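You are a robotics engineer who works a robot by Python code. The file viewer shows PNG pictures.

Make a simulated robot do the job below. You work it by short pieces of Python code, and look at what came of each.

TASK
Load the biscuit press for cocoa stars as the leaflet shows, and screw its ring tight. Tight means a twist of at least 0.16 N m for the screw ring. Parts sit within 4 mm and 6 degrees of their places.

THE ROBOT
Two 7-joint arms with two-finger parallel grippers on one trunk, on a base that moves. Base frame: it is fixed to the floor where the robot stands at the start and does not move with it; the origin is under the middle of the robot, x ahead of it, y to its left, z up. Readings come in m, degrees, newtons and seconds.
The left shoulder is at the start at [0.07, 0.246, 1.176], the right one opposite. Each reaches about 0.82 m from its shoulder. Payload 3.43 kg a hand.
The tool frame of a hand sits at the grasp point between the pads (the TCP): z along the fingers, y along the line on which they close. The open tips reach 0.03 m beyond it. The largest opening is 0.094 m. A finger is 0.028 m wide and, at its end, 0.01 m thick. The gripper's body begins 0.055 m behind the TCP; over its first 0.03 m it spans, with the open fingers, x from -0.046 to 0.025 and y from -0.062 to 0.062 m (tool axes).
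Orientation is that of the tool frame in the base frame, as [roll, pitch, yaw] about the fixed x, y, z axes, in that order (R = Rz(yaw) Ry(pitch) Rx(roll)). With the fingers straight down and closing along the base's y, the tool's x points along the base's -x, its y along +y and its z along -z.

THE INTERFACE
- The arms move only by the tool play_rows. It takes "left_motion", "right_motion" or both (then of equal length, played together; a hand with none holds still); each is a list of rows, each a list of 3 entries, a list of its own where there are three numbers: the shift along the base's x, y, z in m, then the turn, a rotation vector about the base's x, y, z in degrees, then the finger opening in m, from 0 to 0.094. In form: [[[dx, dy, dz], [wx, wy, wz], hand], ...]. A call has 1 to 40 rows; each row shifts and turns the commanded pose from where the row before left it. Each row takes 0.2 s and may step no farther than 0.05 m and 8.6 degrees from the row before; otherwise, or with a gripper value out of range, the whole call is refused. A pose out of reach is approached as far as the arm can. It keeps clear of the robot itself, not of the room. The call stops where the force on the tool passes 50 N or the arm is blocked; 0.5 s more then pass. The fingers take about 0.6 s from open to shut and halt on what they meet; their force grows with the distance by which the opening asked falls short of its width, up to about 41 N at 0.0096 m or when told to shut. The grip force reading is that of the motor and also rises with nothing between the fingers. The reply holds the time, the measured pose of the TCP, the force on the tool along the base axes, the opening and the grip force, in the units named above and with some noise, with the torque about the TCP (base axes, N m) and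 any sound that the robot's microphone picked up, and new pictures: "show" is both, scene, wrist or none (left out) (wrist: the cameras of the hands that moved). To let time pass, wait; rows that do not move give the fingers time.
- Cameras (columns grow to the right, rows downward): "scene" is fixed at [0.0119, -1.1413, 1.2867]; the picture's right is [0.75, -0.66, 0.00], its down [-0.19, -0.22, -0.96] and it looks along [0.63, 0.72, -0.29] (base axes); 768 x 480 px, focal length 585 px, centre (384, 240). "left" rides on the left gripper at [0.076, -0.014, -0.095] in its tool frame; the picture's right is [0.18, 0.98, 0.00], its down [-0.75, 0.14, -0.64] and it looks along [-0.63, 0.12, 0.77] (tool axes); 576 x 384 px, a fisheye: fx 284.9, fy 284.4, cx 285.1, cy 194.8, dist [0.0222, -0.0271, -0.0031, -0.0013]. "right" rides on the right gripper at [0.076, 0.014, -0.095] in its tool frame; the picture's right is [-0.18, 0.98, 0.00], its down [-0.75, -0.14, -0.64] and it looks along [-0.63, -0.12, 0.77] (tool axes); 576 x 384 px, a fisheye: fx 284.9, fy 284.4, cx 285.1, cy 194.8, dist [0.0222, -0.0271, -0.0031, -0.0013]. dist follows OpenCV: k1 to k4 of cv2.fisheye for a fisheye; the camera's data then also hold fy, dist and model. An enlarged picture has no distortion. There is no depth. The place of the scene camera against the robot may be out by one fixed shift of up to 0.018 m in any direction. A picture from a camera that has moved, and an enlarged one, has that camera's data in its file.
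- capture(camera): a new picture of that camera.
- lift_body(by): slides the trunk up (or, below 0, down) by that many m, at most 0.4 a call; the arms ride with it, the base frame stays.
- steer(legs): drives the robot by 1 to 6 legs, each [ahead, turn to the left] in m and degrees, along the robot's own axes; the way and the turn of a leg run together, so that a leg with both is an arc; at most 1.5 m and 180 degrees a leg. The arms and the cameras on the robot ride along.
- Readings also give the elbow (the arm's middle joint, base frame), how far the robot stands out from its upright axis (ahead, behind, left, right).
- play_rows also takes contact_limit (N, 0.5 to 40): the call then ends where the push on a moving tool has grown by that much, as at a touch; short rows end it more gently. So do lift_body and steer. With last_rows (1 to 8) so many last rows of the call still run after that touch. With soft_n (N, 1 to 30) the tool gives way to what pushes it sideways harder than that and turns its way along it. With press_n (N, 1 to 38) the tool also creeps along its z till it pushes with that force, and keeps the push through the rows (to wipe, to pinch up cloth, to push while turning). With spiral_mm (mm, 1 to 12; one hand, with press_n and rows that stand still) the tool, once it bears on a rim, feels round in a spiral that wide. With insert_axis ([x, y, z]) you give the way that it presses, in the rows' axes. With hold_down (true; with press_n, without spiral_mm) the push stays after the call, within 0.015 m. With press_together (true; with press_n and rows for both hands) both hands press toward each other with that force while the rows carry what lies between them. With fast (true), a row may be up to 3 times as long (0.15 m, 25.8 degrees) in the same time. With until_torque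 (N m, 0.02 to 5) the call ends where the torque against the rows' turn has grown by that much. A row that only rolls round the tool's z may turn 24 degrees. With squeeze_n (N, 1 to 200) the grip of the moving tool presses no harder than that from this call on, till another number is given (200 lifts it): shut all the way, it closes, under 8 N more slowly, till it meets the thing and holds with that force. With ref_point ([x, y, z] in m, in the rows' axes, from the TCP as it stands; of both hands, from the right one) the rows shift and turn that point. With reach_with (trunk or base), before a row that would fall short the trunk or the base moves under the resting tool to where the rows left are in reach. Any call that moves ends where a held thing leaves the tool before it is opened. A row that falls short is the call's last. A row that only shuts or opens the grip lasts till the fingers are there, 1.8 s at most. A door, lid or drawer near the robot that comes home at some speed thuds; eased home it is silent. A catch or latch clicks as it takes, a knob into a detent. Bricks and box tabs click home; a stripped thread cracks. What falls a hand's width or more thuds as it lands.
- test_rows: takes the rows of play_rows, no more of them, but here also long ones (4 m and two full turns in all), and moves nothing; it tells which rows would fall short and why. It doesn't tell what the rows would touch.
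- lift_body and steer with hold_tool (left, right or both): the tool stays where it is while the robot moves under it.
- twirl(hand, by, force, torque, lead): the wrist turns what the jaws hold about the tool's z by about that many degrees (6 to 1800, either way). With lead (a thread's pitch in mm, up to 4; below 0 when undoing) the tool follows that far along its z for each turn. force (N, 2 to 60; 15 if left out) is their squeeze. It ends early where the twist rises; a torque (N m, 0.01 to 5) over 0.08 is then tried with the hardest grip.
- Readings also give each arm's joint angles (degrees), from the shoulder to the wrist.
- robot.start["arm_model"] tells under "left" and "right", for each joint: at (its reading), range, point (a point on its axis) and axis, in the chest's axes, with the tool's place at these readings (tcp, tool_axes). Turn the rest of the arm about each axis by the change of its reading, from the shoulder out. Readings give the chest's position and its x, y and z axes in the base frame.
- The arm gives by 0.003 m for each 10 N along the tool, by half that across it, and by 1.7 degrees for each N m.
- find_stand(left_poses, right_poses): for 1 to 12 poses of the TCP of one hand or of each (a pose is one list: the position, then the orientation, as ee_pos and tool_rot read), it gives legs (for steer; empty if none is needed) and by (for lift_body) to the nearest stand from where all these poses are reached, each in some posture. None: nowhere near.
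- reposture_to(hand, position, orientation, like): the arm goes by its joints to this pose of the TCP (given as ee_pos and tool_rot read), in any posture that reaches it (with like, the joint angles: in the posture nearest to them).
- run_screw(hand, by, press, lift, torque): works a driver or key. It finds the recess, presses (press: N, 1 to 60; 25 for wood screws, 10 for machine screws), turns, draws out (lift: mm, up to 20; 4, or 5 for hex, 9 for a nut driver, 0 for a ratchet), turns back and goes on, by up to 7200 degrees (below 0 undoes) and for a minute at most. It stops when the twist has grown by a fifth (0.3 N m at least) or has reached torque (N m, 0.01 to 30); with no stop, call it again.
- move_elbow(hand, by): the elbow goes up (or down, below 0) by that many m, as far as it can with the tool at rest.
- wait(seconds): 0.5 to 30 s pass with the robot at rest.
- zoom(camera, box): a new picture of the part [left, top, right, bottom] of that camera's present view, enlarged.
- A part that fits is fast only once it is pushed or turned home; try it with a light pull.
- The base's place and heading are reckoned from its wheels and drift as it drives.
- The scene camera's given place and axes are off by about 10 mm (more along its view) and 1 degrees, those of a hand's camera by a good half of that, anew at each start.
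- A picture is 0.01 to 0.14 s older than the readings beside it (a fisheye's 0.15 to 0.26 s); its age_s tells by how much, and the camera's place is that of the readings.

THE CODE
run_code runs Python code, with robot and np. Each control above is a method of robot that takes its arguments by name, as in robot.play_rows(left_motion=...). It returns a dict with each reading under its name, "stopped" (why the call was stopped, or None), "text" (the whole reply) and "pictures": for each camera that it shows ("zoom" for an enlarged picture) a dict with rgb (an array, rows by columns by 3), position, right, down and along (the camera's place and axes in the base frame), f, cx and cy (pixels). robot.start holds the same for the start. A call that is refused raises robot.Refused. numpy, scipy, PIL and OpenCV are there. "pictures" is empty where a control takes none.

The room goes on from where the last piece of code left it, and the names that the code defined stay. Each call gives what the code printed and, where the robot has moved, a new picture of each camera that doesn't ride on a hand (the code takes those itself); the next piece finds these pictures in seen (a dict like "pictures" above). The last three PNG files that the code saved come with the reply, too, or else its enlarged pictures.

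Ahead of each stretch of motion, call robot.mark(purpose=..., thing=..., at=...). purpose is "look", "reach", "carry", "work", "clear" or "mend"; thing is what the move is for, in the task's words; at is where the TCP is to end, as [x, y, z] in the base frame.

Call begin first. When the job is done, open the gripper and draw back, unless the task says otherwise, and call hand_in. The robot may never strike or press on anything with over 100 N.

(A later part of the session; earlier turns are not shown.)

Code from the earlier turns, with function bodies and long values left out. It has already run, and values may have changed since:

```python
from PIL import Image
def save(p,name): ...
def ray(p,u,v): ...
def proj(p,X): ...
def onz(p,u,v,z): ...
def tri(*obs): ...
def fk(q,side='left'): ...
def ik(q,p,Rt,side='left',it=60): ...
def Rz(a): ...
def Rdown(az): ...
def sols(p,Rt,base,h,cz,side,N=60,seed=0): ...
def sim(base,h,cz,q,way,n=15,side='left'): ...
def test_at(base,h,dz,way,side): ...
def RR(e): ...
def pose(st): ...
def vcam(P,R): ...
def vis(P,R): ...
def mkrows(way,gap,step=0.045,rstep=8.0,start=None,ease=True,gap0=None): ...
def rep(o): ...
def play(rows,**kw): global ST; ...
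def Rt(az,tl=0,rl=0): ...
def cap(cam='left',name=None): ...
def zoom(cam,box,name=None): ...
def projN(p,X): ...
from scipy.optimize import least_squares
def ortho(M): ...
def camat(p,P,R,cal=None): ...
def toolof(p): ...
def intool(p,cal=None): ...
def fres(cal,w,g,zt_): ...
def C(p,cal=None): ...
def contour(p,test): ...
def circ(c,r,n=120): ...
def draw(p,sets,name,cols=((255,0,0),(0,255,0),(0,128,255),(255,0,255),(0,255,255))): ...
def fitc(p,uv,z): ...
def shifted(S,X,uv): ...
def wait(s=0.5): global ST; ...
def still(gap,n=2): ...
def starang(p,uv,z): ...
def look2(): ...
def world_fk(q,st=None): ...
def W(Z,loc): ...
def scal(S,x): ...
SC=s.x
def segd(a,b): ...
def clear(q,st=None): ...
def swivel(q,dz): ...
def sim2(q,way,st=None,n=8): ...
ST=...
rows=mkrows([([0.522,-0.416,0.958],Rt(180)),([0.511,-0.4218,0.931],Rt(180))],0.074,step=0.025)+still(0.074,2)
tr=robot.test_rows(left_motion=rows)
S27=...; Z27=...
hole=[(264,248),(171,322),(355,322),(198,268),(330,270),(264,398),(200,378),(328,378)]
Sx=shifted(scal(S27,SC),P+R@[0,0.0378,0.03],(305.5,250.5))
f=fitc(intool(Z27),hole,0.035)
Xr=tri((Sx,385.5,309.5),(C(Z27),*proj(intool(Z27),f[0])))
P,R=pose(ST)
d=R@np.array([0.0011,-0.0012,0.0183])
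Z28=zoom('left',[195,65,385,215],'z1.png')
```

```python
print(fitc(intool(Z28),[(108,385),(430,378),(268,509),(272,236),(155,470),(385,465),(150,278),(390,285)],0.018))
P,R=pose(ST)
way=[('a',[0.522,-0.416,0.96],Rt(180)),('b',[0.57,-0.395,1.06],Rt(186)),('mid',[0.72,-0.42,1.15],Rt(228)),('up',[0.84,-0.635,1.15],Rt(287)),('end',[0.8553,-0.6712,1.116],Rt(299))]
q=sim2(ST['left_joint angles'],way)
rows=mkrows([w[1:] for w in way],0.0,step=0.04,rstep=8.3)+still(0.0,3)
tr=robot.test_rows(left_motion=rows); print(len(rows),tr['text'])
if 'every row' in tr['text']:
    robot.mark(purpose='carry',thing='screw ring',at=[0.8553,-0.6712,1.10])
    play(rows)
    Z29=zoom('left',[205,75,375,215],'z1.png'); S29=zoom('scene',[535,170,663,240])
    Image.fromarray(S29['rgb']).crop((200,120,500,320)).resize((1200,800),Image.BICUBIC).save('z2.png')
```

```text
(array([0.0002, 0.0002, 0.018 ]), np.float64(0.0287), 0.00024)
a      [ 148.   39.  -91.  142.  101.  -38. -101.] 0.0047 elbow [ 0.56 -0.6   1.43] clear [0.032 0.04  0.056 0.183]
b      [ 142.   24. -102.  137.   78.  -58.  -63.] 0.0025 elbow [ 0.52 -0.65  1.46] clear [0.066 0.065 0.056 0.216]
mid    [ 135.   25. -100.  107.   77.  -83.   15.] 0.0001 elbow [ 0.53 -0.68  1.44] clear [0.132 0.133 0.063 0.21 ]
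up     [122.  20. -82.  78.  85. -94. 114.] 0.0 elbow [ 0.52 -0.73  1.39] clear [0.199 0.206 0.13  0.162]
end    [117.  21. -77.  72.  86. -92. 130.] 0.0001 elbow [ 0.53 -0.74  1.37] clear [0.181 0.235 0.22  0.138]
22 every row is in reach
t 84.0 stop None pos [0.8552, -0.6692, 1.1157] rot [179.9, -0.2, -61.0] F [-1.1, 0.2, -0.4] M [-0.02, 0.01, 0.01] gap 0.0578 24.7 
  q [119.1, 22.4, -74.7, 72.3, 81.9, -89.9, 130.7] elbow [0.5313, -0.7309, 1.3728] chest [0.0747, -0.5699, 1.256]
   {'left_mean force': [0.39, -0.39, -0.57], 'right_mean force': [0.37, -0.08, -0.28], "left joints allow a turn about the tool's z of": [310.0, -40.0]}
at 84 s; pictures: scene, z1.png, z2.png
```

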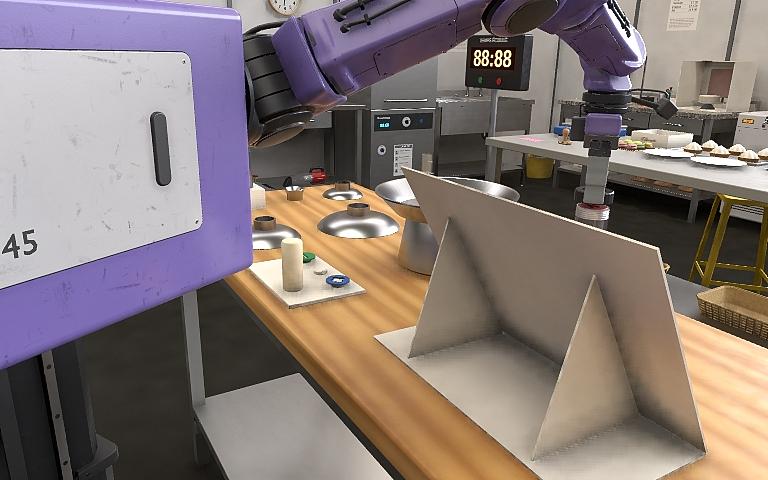

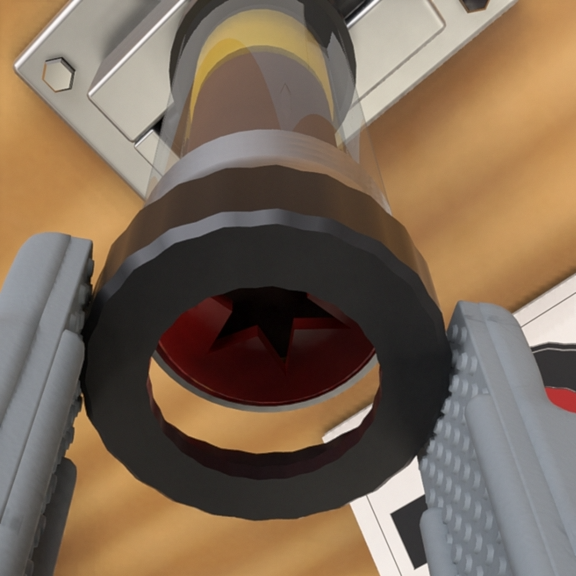

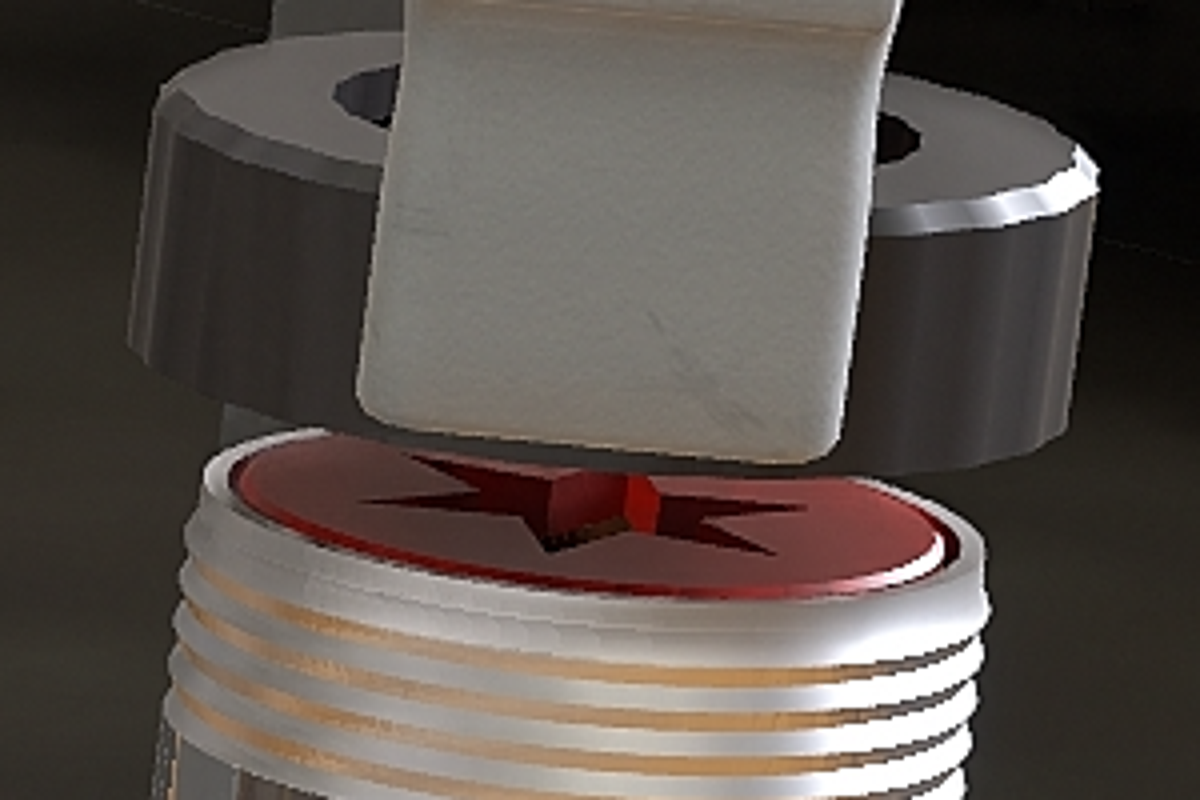

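```python
def fitr(p,uv,z,r):
    X=np.array([onz(p,u,v,z) for u,v in uv])[:,:2]
    s=least_squares(lambda c:np.linalg.norm(X-c,axis=1)-r,[0,0]); return s.x,np.round(s.fun,5)
Z29b=zoom('left',[240,130,330,200],'z1.png')
print(fitr(intool(Z29),[(155,355),(180,382),(220,404),(263,412),(305,406),(345,388),(375,361)],0.0425,0.0238))
print(fitc(intool(Z29),[(263,129),(210,140),(165,175),(149,200),(320,139),(365,170),(386,208)],0.058))
print(fitc(intool(Z29),[(84,372),(452,370),(270,520),(272,209),(140,478),(395,475),(130,258),(410,255)],0.018))
print([onz(intool(Z29),u,v,0.0425) for u,v in [(209,352),(286,373),(351,329)]])
```

```text
(array([0.0005, 0.0003]), array([-0.0003, -0.0001,  0.0002,  0.0003,  0.    , -0.0001, -0.0003]))
(array([ 0.0018, -0.0001,  0.058 ]), np.float64(0.02396), 0.0001)
(array([0.0002, 0.0006, 0.018 ]), np.float64(0.02894), 0.0004)
[array([-0.0115, -0.0084,  0.0425]), array([-0.0136,  0.0065,  0.0425]), array([-0.0021,  0.0162,  0.0425])]
at 84 s; pictures: z1.png
```

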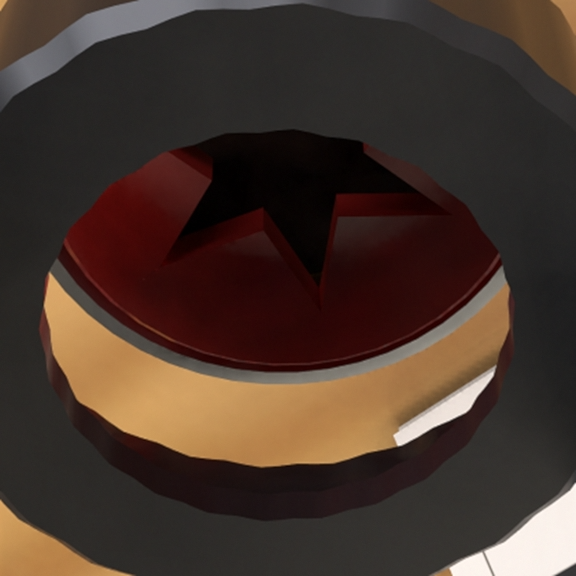

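```python
P,R=pose(ST)
d=R@np.array([0.0006,-0.0001,0]); d[2]=0
rows=[[(d+[0,0,-0.004]).tolist(),[0,0,0],0.0],[[0,0,-0.003],[0,0,0],0.0]]+[[[0,0,-0.0015],[0,0,0],0.0] for i in range(10)]
play(rows,contact_limit=4)
def look3():
    Z=zoom('left',[205,75,375,215],'z1.png'); S=zoom('scene',[535,170,663,240])
    Image.fromarray(S['rgb']).crop((200,150,500,350)).resize((1200,800),Image.BICUBIC).save('z2.png'); return Z,S
Z30,S30=look3()
```

```text
t 86.7 stop stopped in row 11 (left hand): the force on the tool changed by as much as was asked; the commanded pose now lies on the row's line, as far along as the tool got pos [0.8567, -0.6705, 1.101] rot [179.9, -0.1, -61.0] F [0.0, -0.7, 1.2] M [-0.02, 0.0, -0.02] gap 0.0578 24.2 
  q [117.9, 22.9, -73.3, 72.4, 81.7, -88.0, 129.8] elbow [0.5364, -0.7301, 1.3678] chest [0.0751, -0.5702, 1.256]
   {"left joints allow a turn about the tool's z of": [310.0, -40.0], 'stopped in row 11 (left hand)': "the force on the tool changed by as much as was asked; the commanded pose now lies on the row's line, as far along as the tool got"}
at 87 s; pictures: scene, z1.png, z2.png
```

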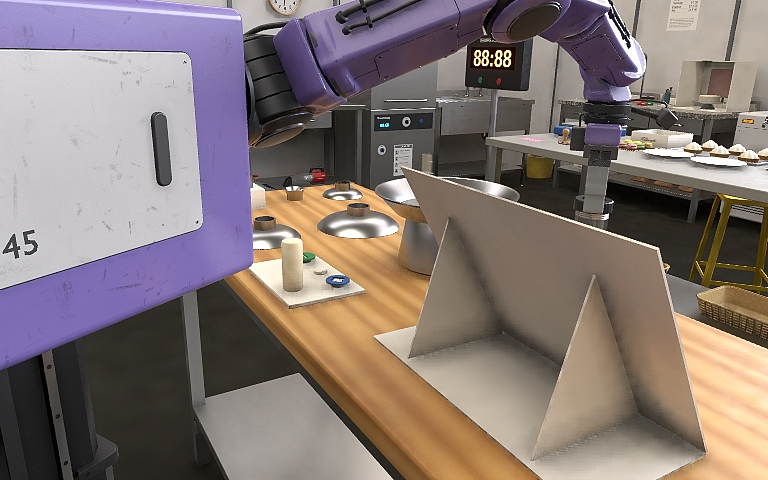

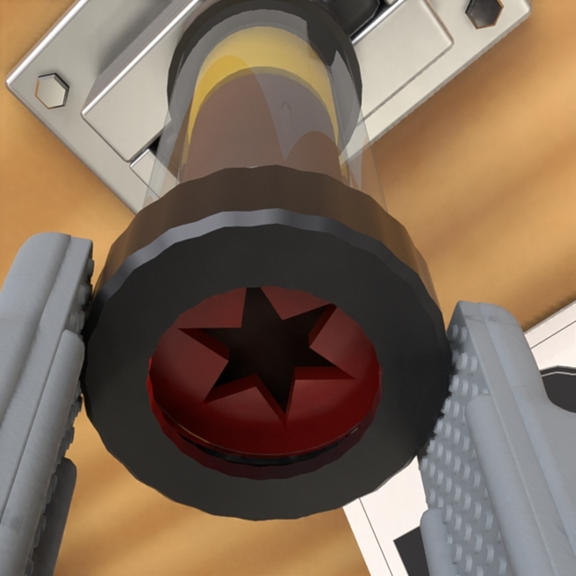

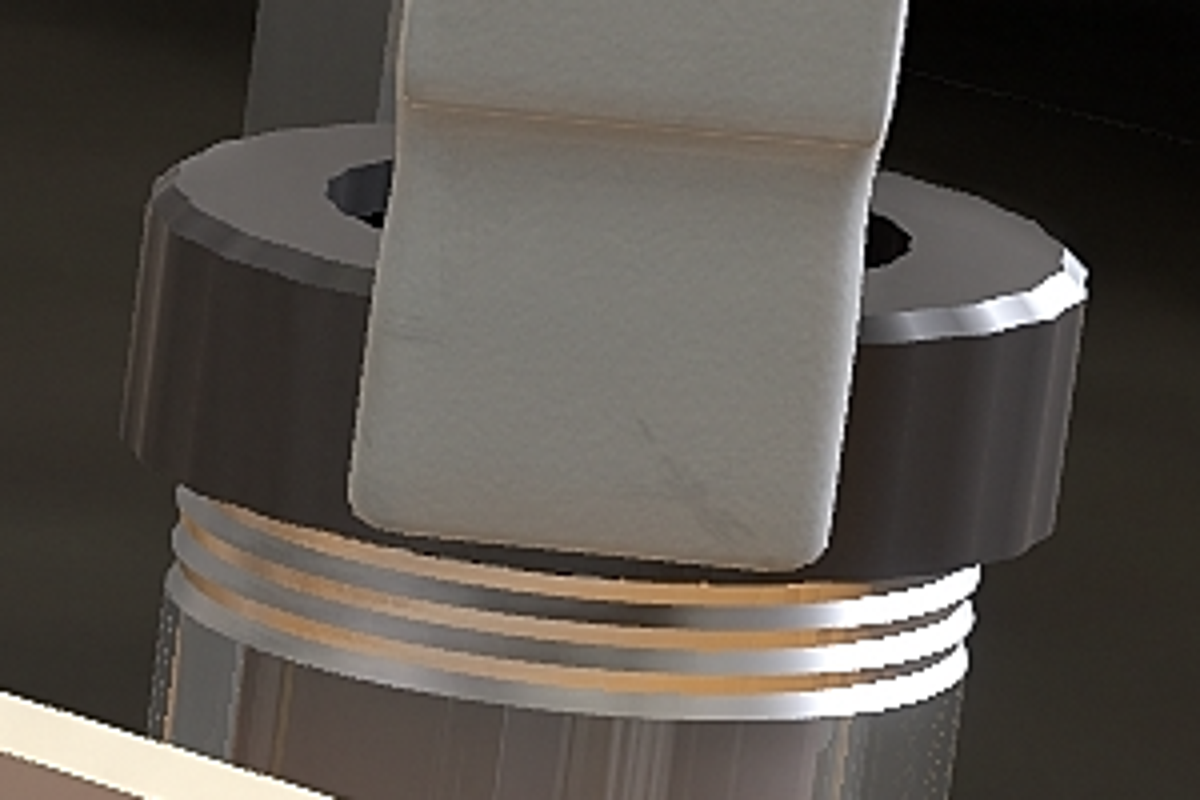

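```python
robot.mark(purpose='work',thing='screw ring',at=[0.856,-0.6705,1.094])
rows=[[[0,0,-0.003*a/360],[0,0,-a],0.0] for a in [8,14]+[18]*14+[10]]
print(robot.test_rows(left_motion=rows)['text'])
play(rows,press_n=4,until_torque=0.15)
print(ST['text'][-400:])
Z31,S31=look3()
```

```text
every row is in reach
t 90.8 stop None pos [0.8563, -0.6709, 1.0981] rot [-179.8, 0.1, 14.6] F [0.2, -0.7, 3.2] M [0.24, -0.11, 0.02] gap 0.0578 23.5 
  q [150.8, 39.5, -48.3, 72.2, 19.0, -70.8, -133.1] elbow [0.5603, -0.6041, 1.4285] chest [0.074, -0.5694, 1.2555]
   {"left joints allow a turn about the tool's z of": [50.0, -320.0]}
77.0, 107.1, 119.0, 49.3, 136.0, 172.6]
right_elbow: [-0.3695, -0.8895, 1.2694]
left joints allow a turn about the tool's z of: [50.0, -320.0]
trunk travel left (down, up): [-0.836, 0.004]
robot x, y, heading: [0.0745, -0.57, -71.4]
stands out: [0.464, 0.272, 0.813, 0.593]
chest position: [0.074, -0.5694, 1.2555]
chest axes: [[0.319, -0.9478, 0.0], [0.9478, 0.319, 0.0006], [-0.0006, -0.0002, 1.0]]
at 91 s; pictures: scene, z1.png, z2.png
```

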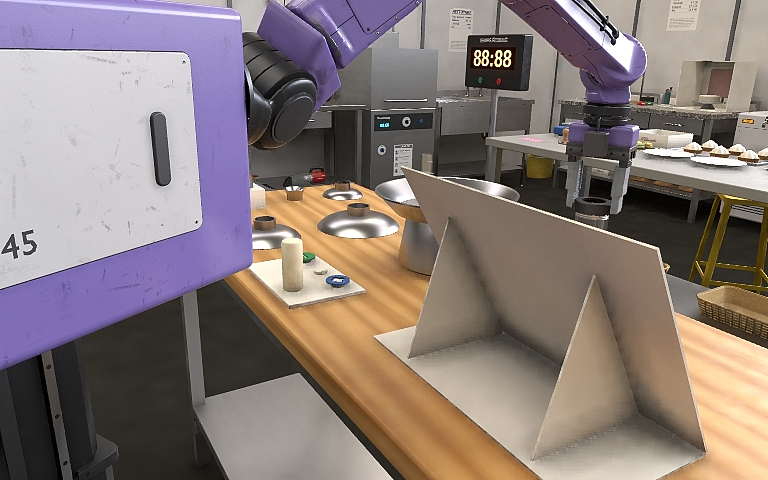

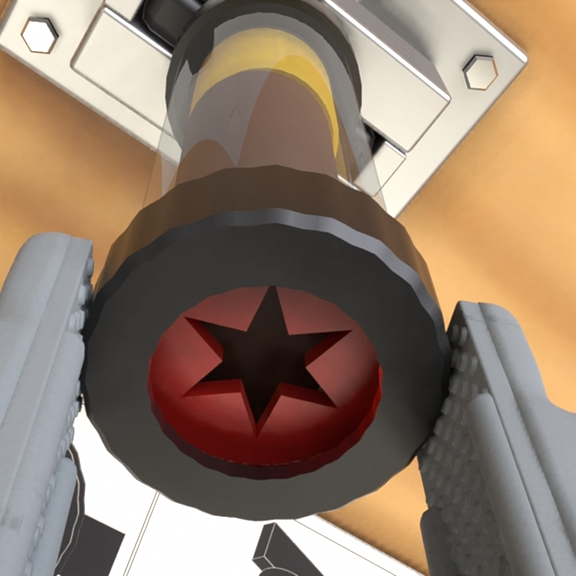

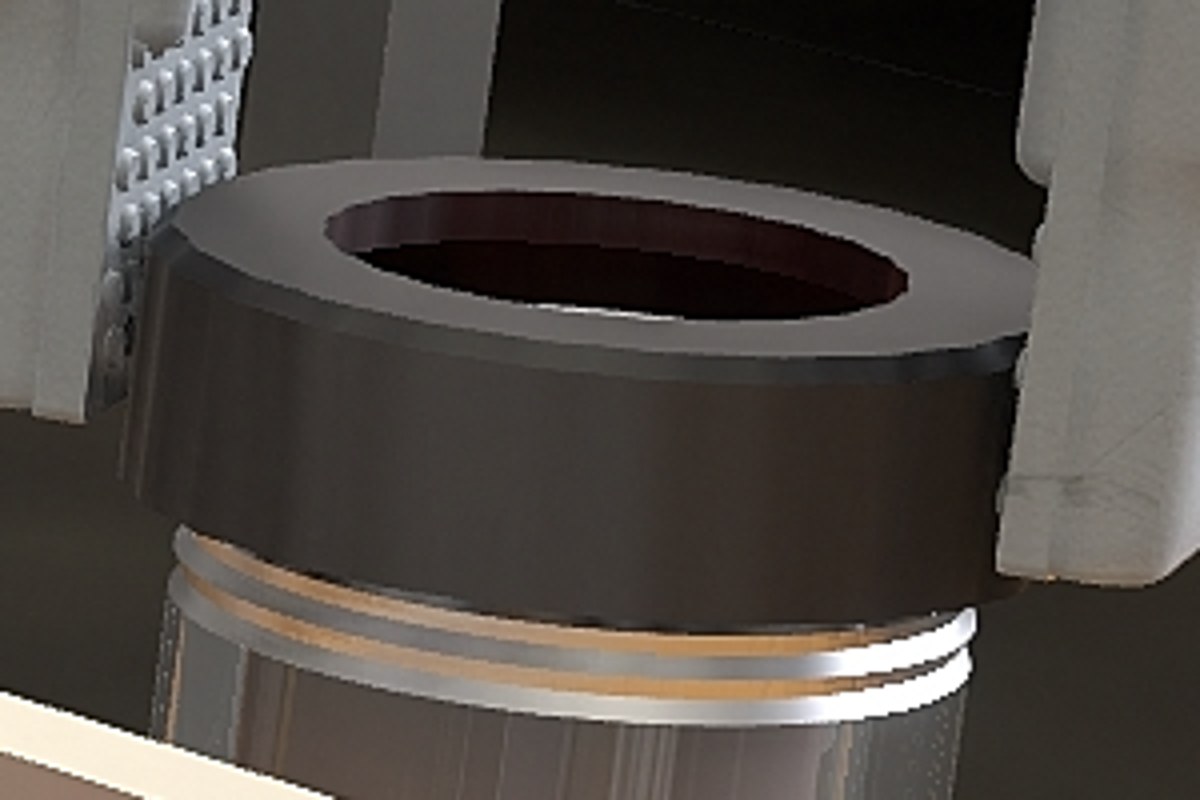

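```python
def back(total=284):
    prof=np.array([10]+[22]*int(round((total-20)/22))+[10],float); prof*=total/prof.sum()
    rows=still(0.07,2)+[[[0,0,0.0008*a/total],[0,0,a],0.07] for a in prof]+still(0.07,1)+still(0.0,1)
    tr=robot.test_rows(left_motion=rows); assert 'every row' in tr['text'],tr['text']
    return play(rows)
def stroke(prof,tq=0.15):
    return play([[[0,0,-0.003*a/360],[0,0,-a],0.0] for a in prof],press_n=3,until_torque=tq)
back()
if ST['stopped'] is None:
    stroke([8,14]+[18]*14+[10],0.13)
Z32,S32=look3()
```

```text
t 96.0 stop None pos [0.8556, -0.6698, 1.0972] rot [179.5, -0.1, -60.6] F [0.3, 0.5, 0.3] M [0.0, 0.0, 0.03] gap 0.0582 22.6 
  q [122.5, 24.7, -69.1, 72.2, 73.0, -83.7, 131.0] elbow [0.5403, -0.7165, 1.3803] chest [0.076, -0.5693, 1.2552]
   {'left_mean force': [-0.05, -0.25, 0.2], 'right_mean force': [-0.05, -0.09, 0.27], "left joints allow a turn about the tool's z of": [340.0, -40.0]}
t 100.1 stop None pos [0.8546, -0.6698, 1.0949] rot [179.8, -0.1, 14.9] F [0.9, 0.6, 3.8] M [0.0, 0.05, 0.04] gap 0.0582 22.6 
  q [161.2, 46.9, -42.7, 73.0, 0.5, -71.5, -122.6] elbow [0.5682, -0.5596, 1.424] chest [0.0729, -0.57, 1.255]
   {"left joints allow a turn about the tool's z of": [50.0, -320.0]}
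at 100 s; pictures: scene, z1.png, z2.png
```

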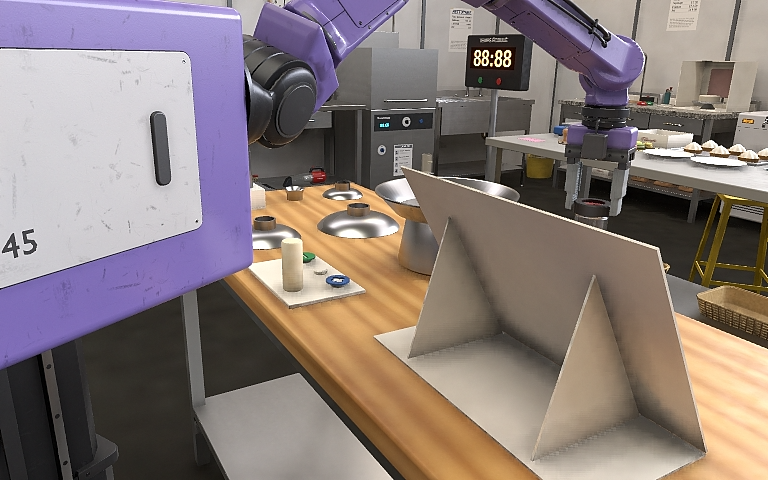

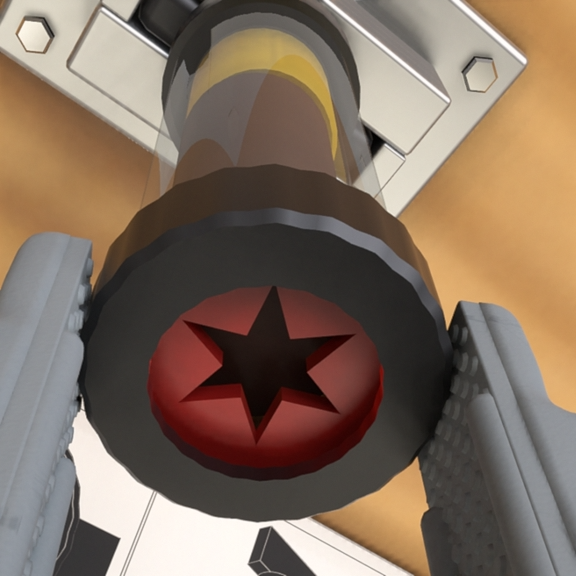

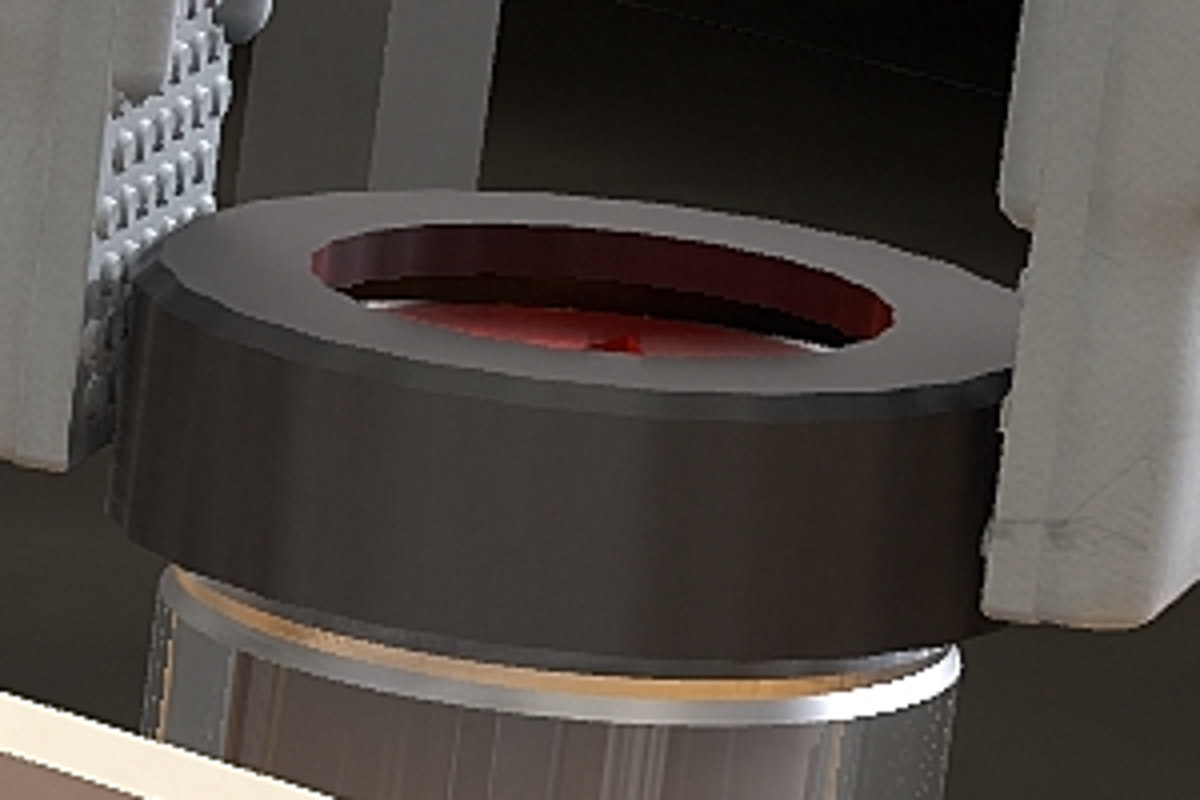

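```python
back()
if ST['stopped'] is None:
    stroke([8,14]+[16]*15+[14,8],0.12)
Z33,S33=look3()
```

```text
t 105.5 stop None pos [0.8561, -0.6706, 1.0942] rot [179.8, 0.0, -60.7] F [0.1, 0.9, 0.8] M [-0.01, -0.04, -0.03] gap 0.0582 23.2 
  q [125.3, 25.9, -66.5, 72.3, 67.3, -80.9, 131.9] elbow [0.5396, -0.7089, 1.3892] chest [0.0733, -0.5699, 1.2545]
   {'left_mean force': [0.14, 0.02, 0.16], 'right_mean force': [0.09, -0.06, -0.01], "left joints allow a turn about the tool's z of": [340.0, -40.0]}
t 109.9 stop None pos [0.8558, -0.6704, 1.0916] rot [-180.0, -0.2, 15.4] F [-0.5, -0.3, 2.9] M [-0.02, 0.01, 0.01] gap 0.0582 22.2 
  q [166.5, 51.1, -40.1, 73.0, -8.3, -73.6, -116.5] elbow [0.5785, -0.539, 1.4122] chest [0.0731, -0.5698, 1.2545]
   {"left joints allow a turn about the tool's z of": [60.0, -320.0]}
at 110 s; pictures: scene, z1.png, z2.png
```

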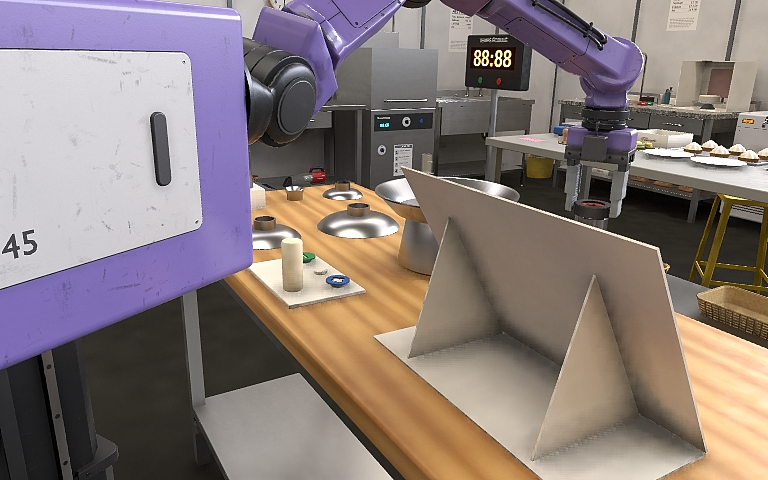

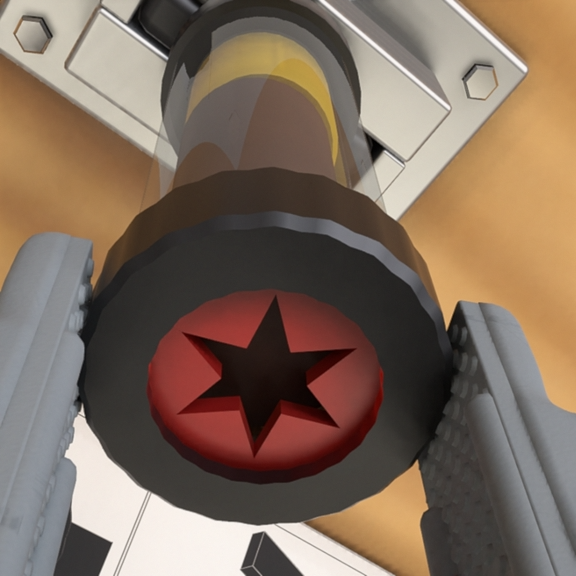

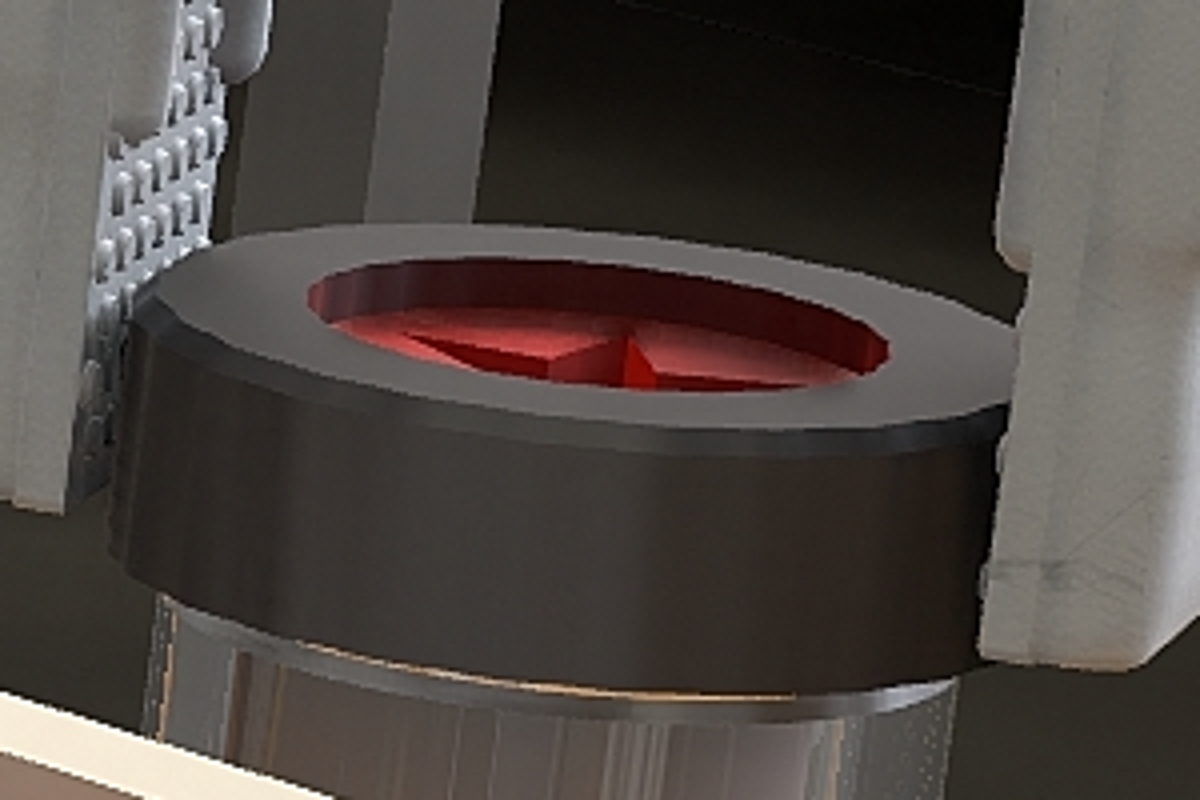

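```python
total=270
prof=np.array([10]+[22]*int(round((total-20)/22))+[10],float); prof*=total/prof.sum()
rows=still(0.068,2)+[[[0,0,0.0008*a/total],[0,0,a],0.068] for a in prof]+still(0.068,1)+still(0.0,1)
play(rows,squeeze_n=8)
if ST['stopped'] is None:
    prof=[6,12,14,14,14,12,10,8,7]+[5]*31
    play([[[0,0,-0.003*a/360],[0,0,-a],0.0] for a in prof],until_torque=0.1)
Z34,S34=look3()
```

```text
t 114.9 stop None pos [0.8568, -0.6713, 1.0915] rot [179.8, 0.0, -74.9] F [-0.7, -0.1, -0.4] M [-0.01, 0.01, -0.01] gap 0.0585 9.6 
  q [126.2, 26.6, -65.1, 72.4, 65.1, -79.3, 117.8] elbow [0.5436, -0.7045, 1.3935] chest [0.0744, -0.5694, 1.256]
   {'left_mean force': [-0.24, 0.19, 0.04], 'right_mean force': [0.13, 0.06, -0.1], "left joints allow a turn about the tool's z of": [330.0, -50.0]}
t 116.3 stop stopped in row 5 (left hand): the torque grew by the amount asked; the commanded pose is now the measured one pos [0.8565, -0.6714, 1.0912] rot [179.8, -0.2, -107.3] F [0.1, 0.9, 0.5] M [0.0, -0.03, -0.19] gap 0.0585 9.1 
  q [129.1, 27.9, -62.9, 72.3, 59.7, -77.4, 87.0] elbow [0.5406, -0.6928, 1.4002] chest [0.0744, -0.5693, 1.2557]
   {"left joints allow a turn about the tool's z of": [300.0, -80.0], 'stopped in row 5 (left hand)': 'the torque grew by the amount asked; the commanded pose is now the measured one'}
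at 116 s; pictures: scene, z1.png, z2.png
```

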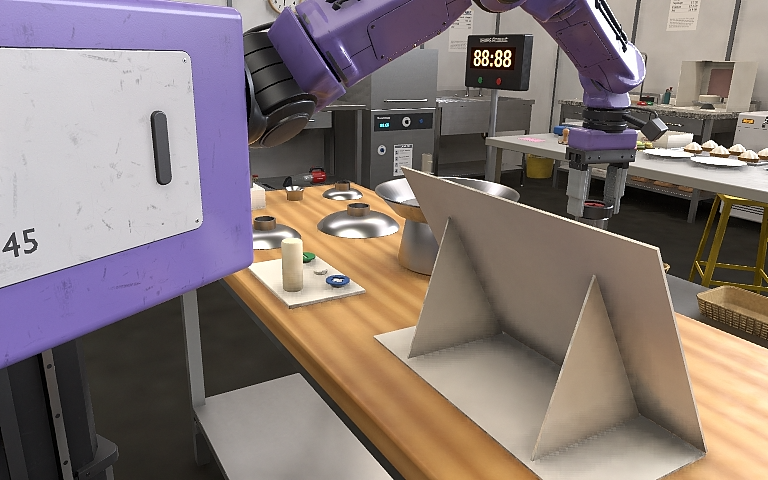

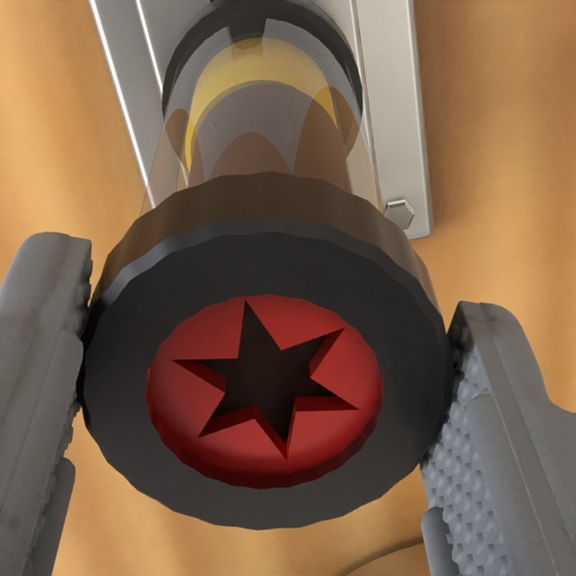

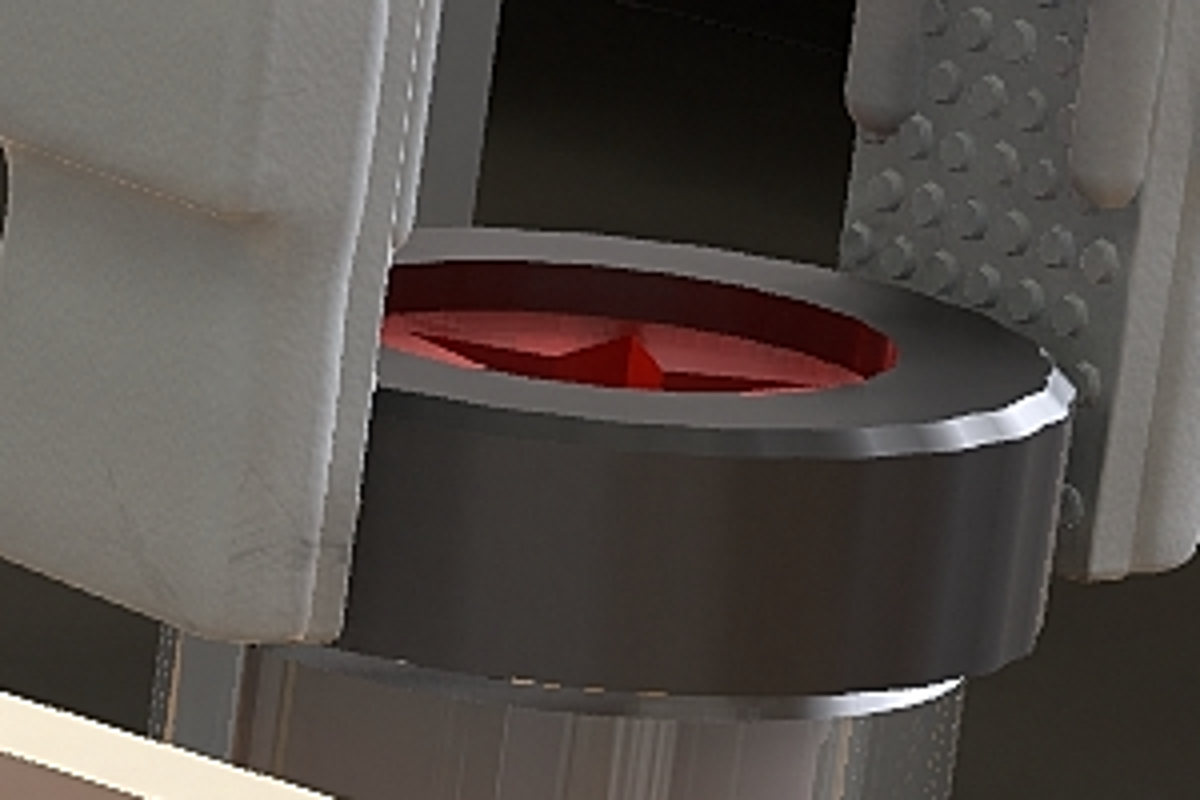

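```python
play([[[0,0,0],[0,0,-1.0],0.0] for i in range(3)]+still(0.0,3),until_torque=0.5)
Z35,S35=look3()
```

```text
t 117.6 stop None pos [0.8566, -0.6713, 1.0912] rot [179.8, -0.2, -107.8] F [0.3, 0.3, 1.2] M [-0.03, 0.03, 0.21] gap 0.0585 8.7 
  q [129.2, 28.0, -62.8, 72.3, 59.5, -77.4, 86.5] elbow [0.5472, -0.6932, 1.3996] chest [0.0743, -0.5694, 1.2557]
   {'left_mean force': [-0.29, -0.14, 0.01], 'right_mean force': [0.15, -0.09, 0.08], "left joints allow a turn about the tool's z of": [290.0, -90.0]}
at 118 s; pictures: scene, z1.png, z2.png
```

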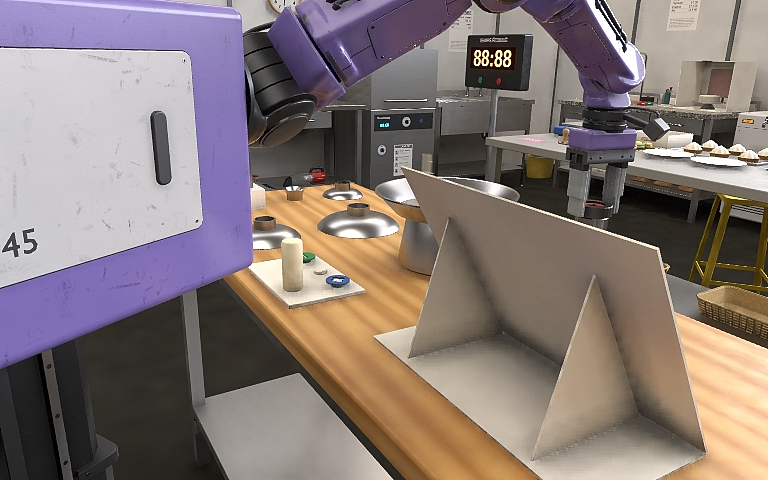

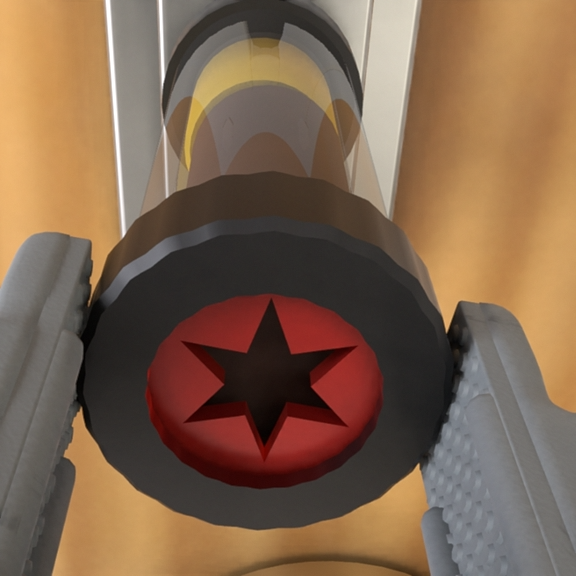

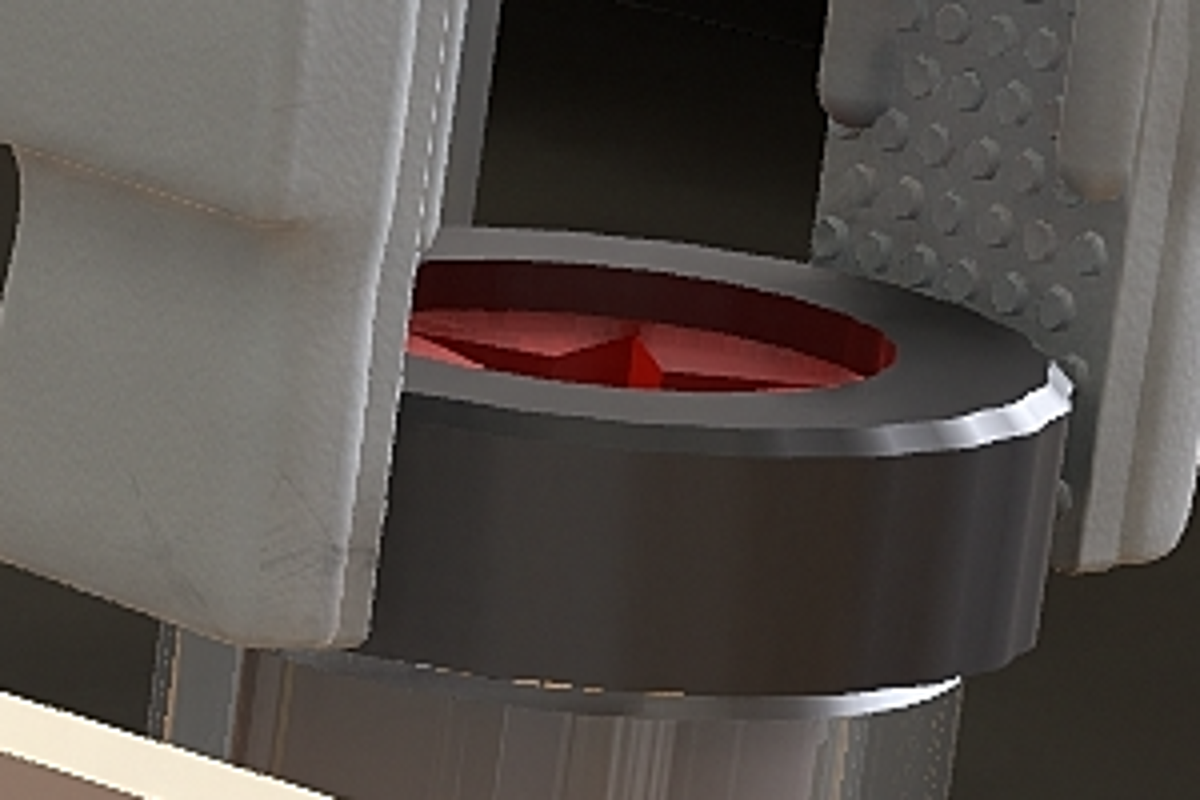

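```python
play([[[0,0,0],[0,0,-1.5],0.0] for i in range(5)]+still(0.0,3),until_torque=0.2)
Z36,S36=look3()
```

```text
t 119.7 stop None pos [0.8563, -0.6712, 1.0912] rot [179.9, -0.2, -115.4] F [-0.1, 0.2, 0.1] M [0.02, 0.0, 0.23] gap 0.0585 9.6 
  q [129.2, 27.9, -62.8, 72.4, 59.5, -77.2, 78.8] elbow [0.5472, -0.6932, 1.3996] chest [0.0743, -0.5693, 1.2561]
   {'left_mean force': [-0.55, 0.15, 0.36], 'right_mean force': [-0.13, 0.02, -0.15], "left joints allow a turn about the tool's z of": [280.0, -90.0]}
at 120 s; pictures: scene, z1.png, z2.png
```

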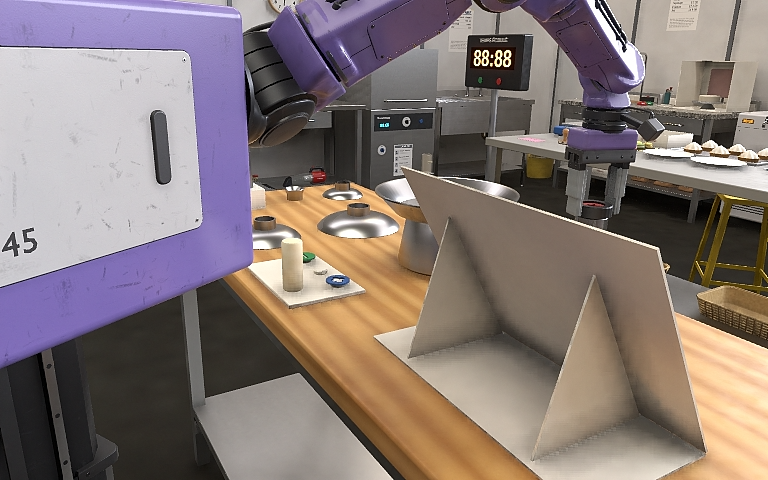

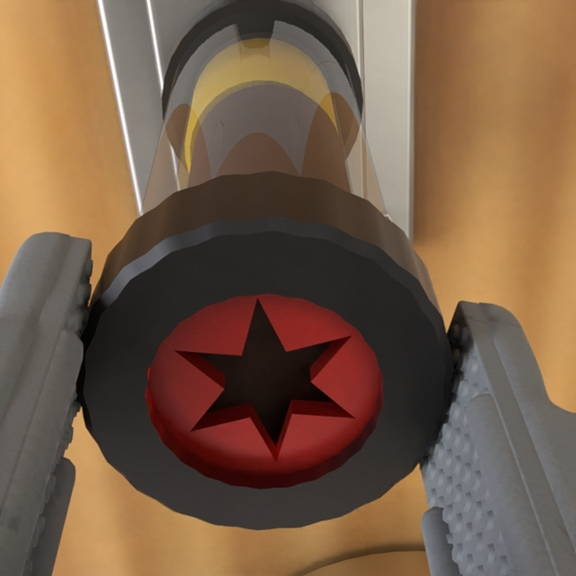

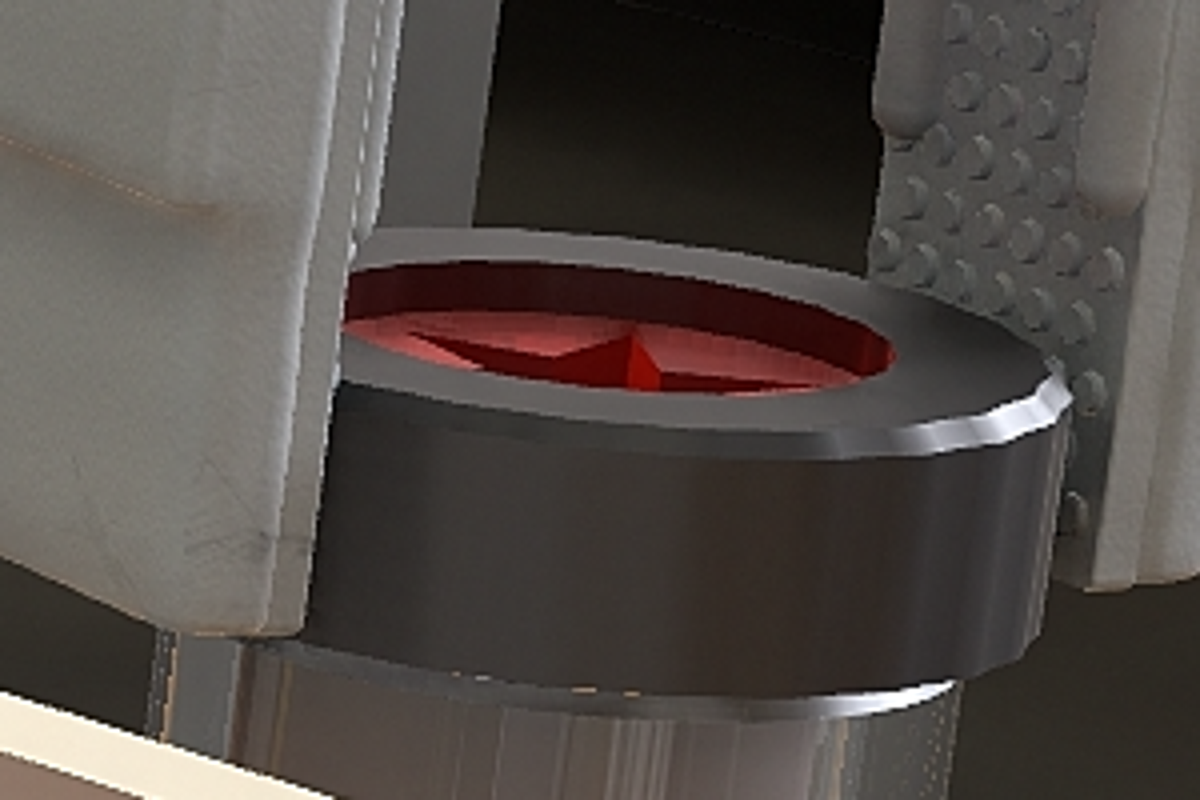

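```python
ms=[]
for i in range(4):
    ST=robot.wait(seconds=0.5); ms.append(ST['left_moment'][2])
print(ms,np.mean(ms),ST.get('heard'))
print(starang(C(Z36),[(258,297),(352,336),(356,418),(276,463),(190,432),(174,350)],1.0725))
print(starang(intool(Z34),[(245,299),(347,327),(360,409),(287,461),(197,438),(171,360)],0.02)[1],starang(intool(Z36),[(258,297),(352,336),(356,418),(276,463),(190,432),(174,350)],0.02)[1])
```

```text
[0.25, 0.24, 0.3, 0.25] 0.26 None
(array([ 0.8573, -0.6692,  1.0725]), np.float64(20.357080844628257), array([20.0463, 20.4878, 20.8621, 19.9707, 20.7931, 19.9826]), np.float64(0.015795738638294678))
-22.435249383450444 -15.746031559533348
at 122 s; pictures: scene
```

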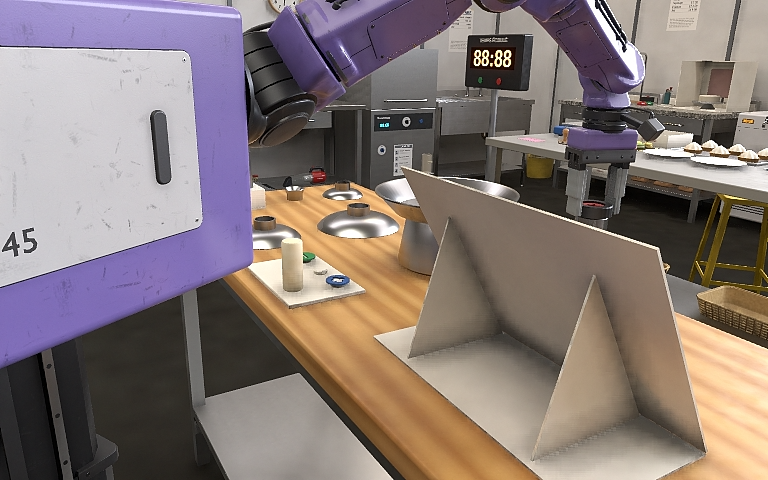

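```python
P,R=pose(ST)
tgt=P+[-0.02,-0.01,0.11]
robot.mark(purpose='clear',thing='screw ring',at=tgt.tolist())
play(still(0.085,3)+mkrows([(P+[0,0,0.035],R),(tgt,R)],0.085,step=0.035)+still(0.085,2))
L37=cap('left','l.png'); Z37=zoom('left',[215,30,385,170],'z1.png'); S37=zoom('scene',[535,170,663,240],'z2.png')
```

```text
t 124.3 stop None pos [0.8377, -0.6805, 1.2011] rot [179.9, -0.2, -116.0] F [0.8, -0.2, 1.1] M [-0.04, -0.01, -0.01] gap 0.0853 0.0 
  q [139.4, 20.2, -68.5, 72.6, 58.6, -90.5, 87.1] elbow [0.5051, -0.688, 1.4469] chest [0.0747, -0.5698, 1.256]
   {'left_mean force': [-0.69, 0.17, 0.47], 'right_mean force': [0.29, 0.15, -0.57], "left joints allow a turn about the tool's z of": [280.0, -90.0]}
at 124 s; pictures: scene, l.png, z1.png, z2.png
```

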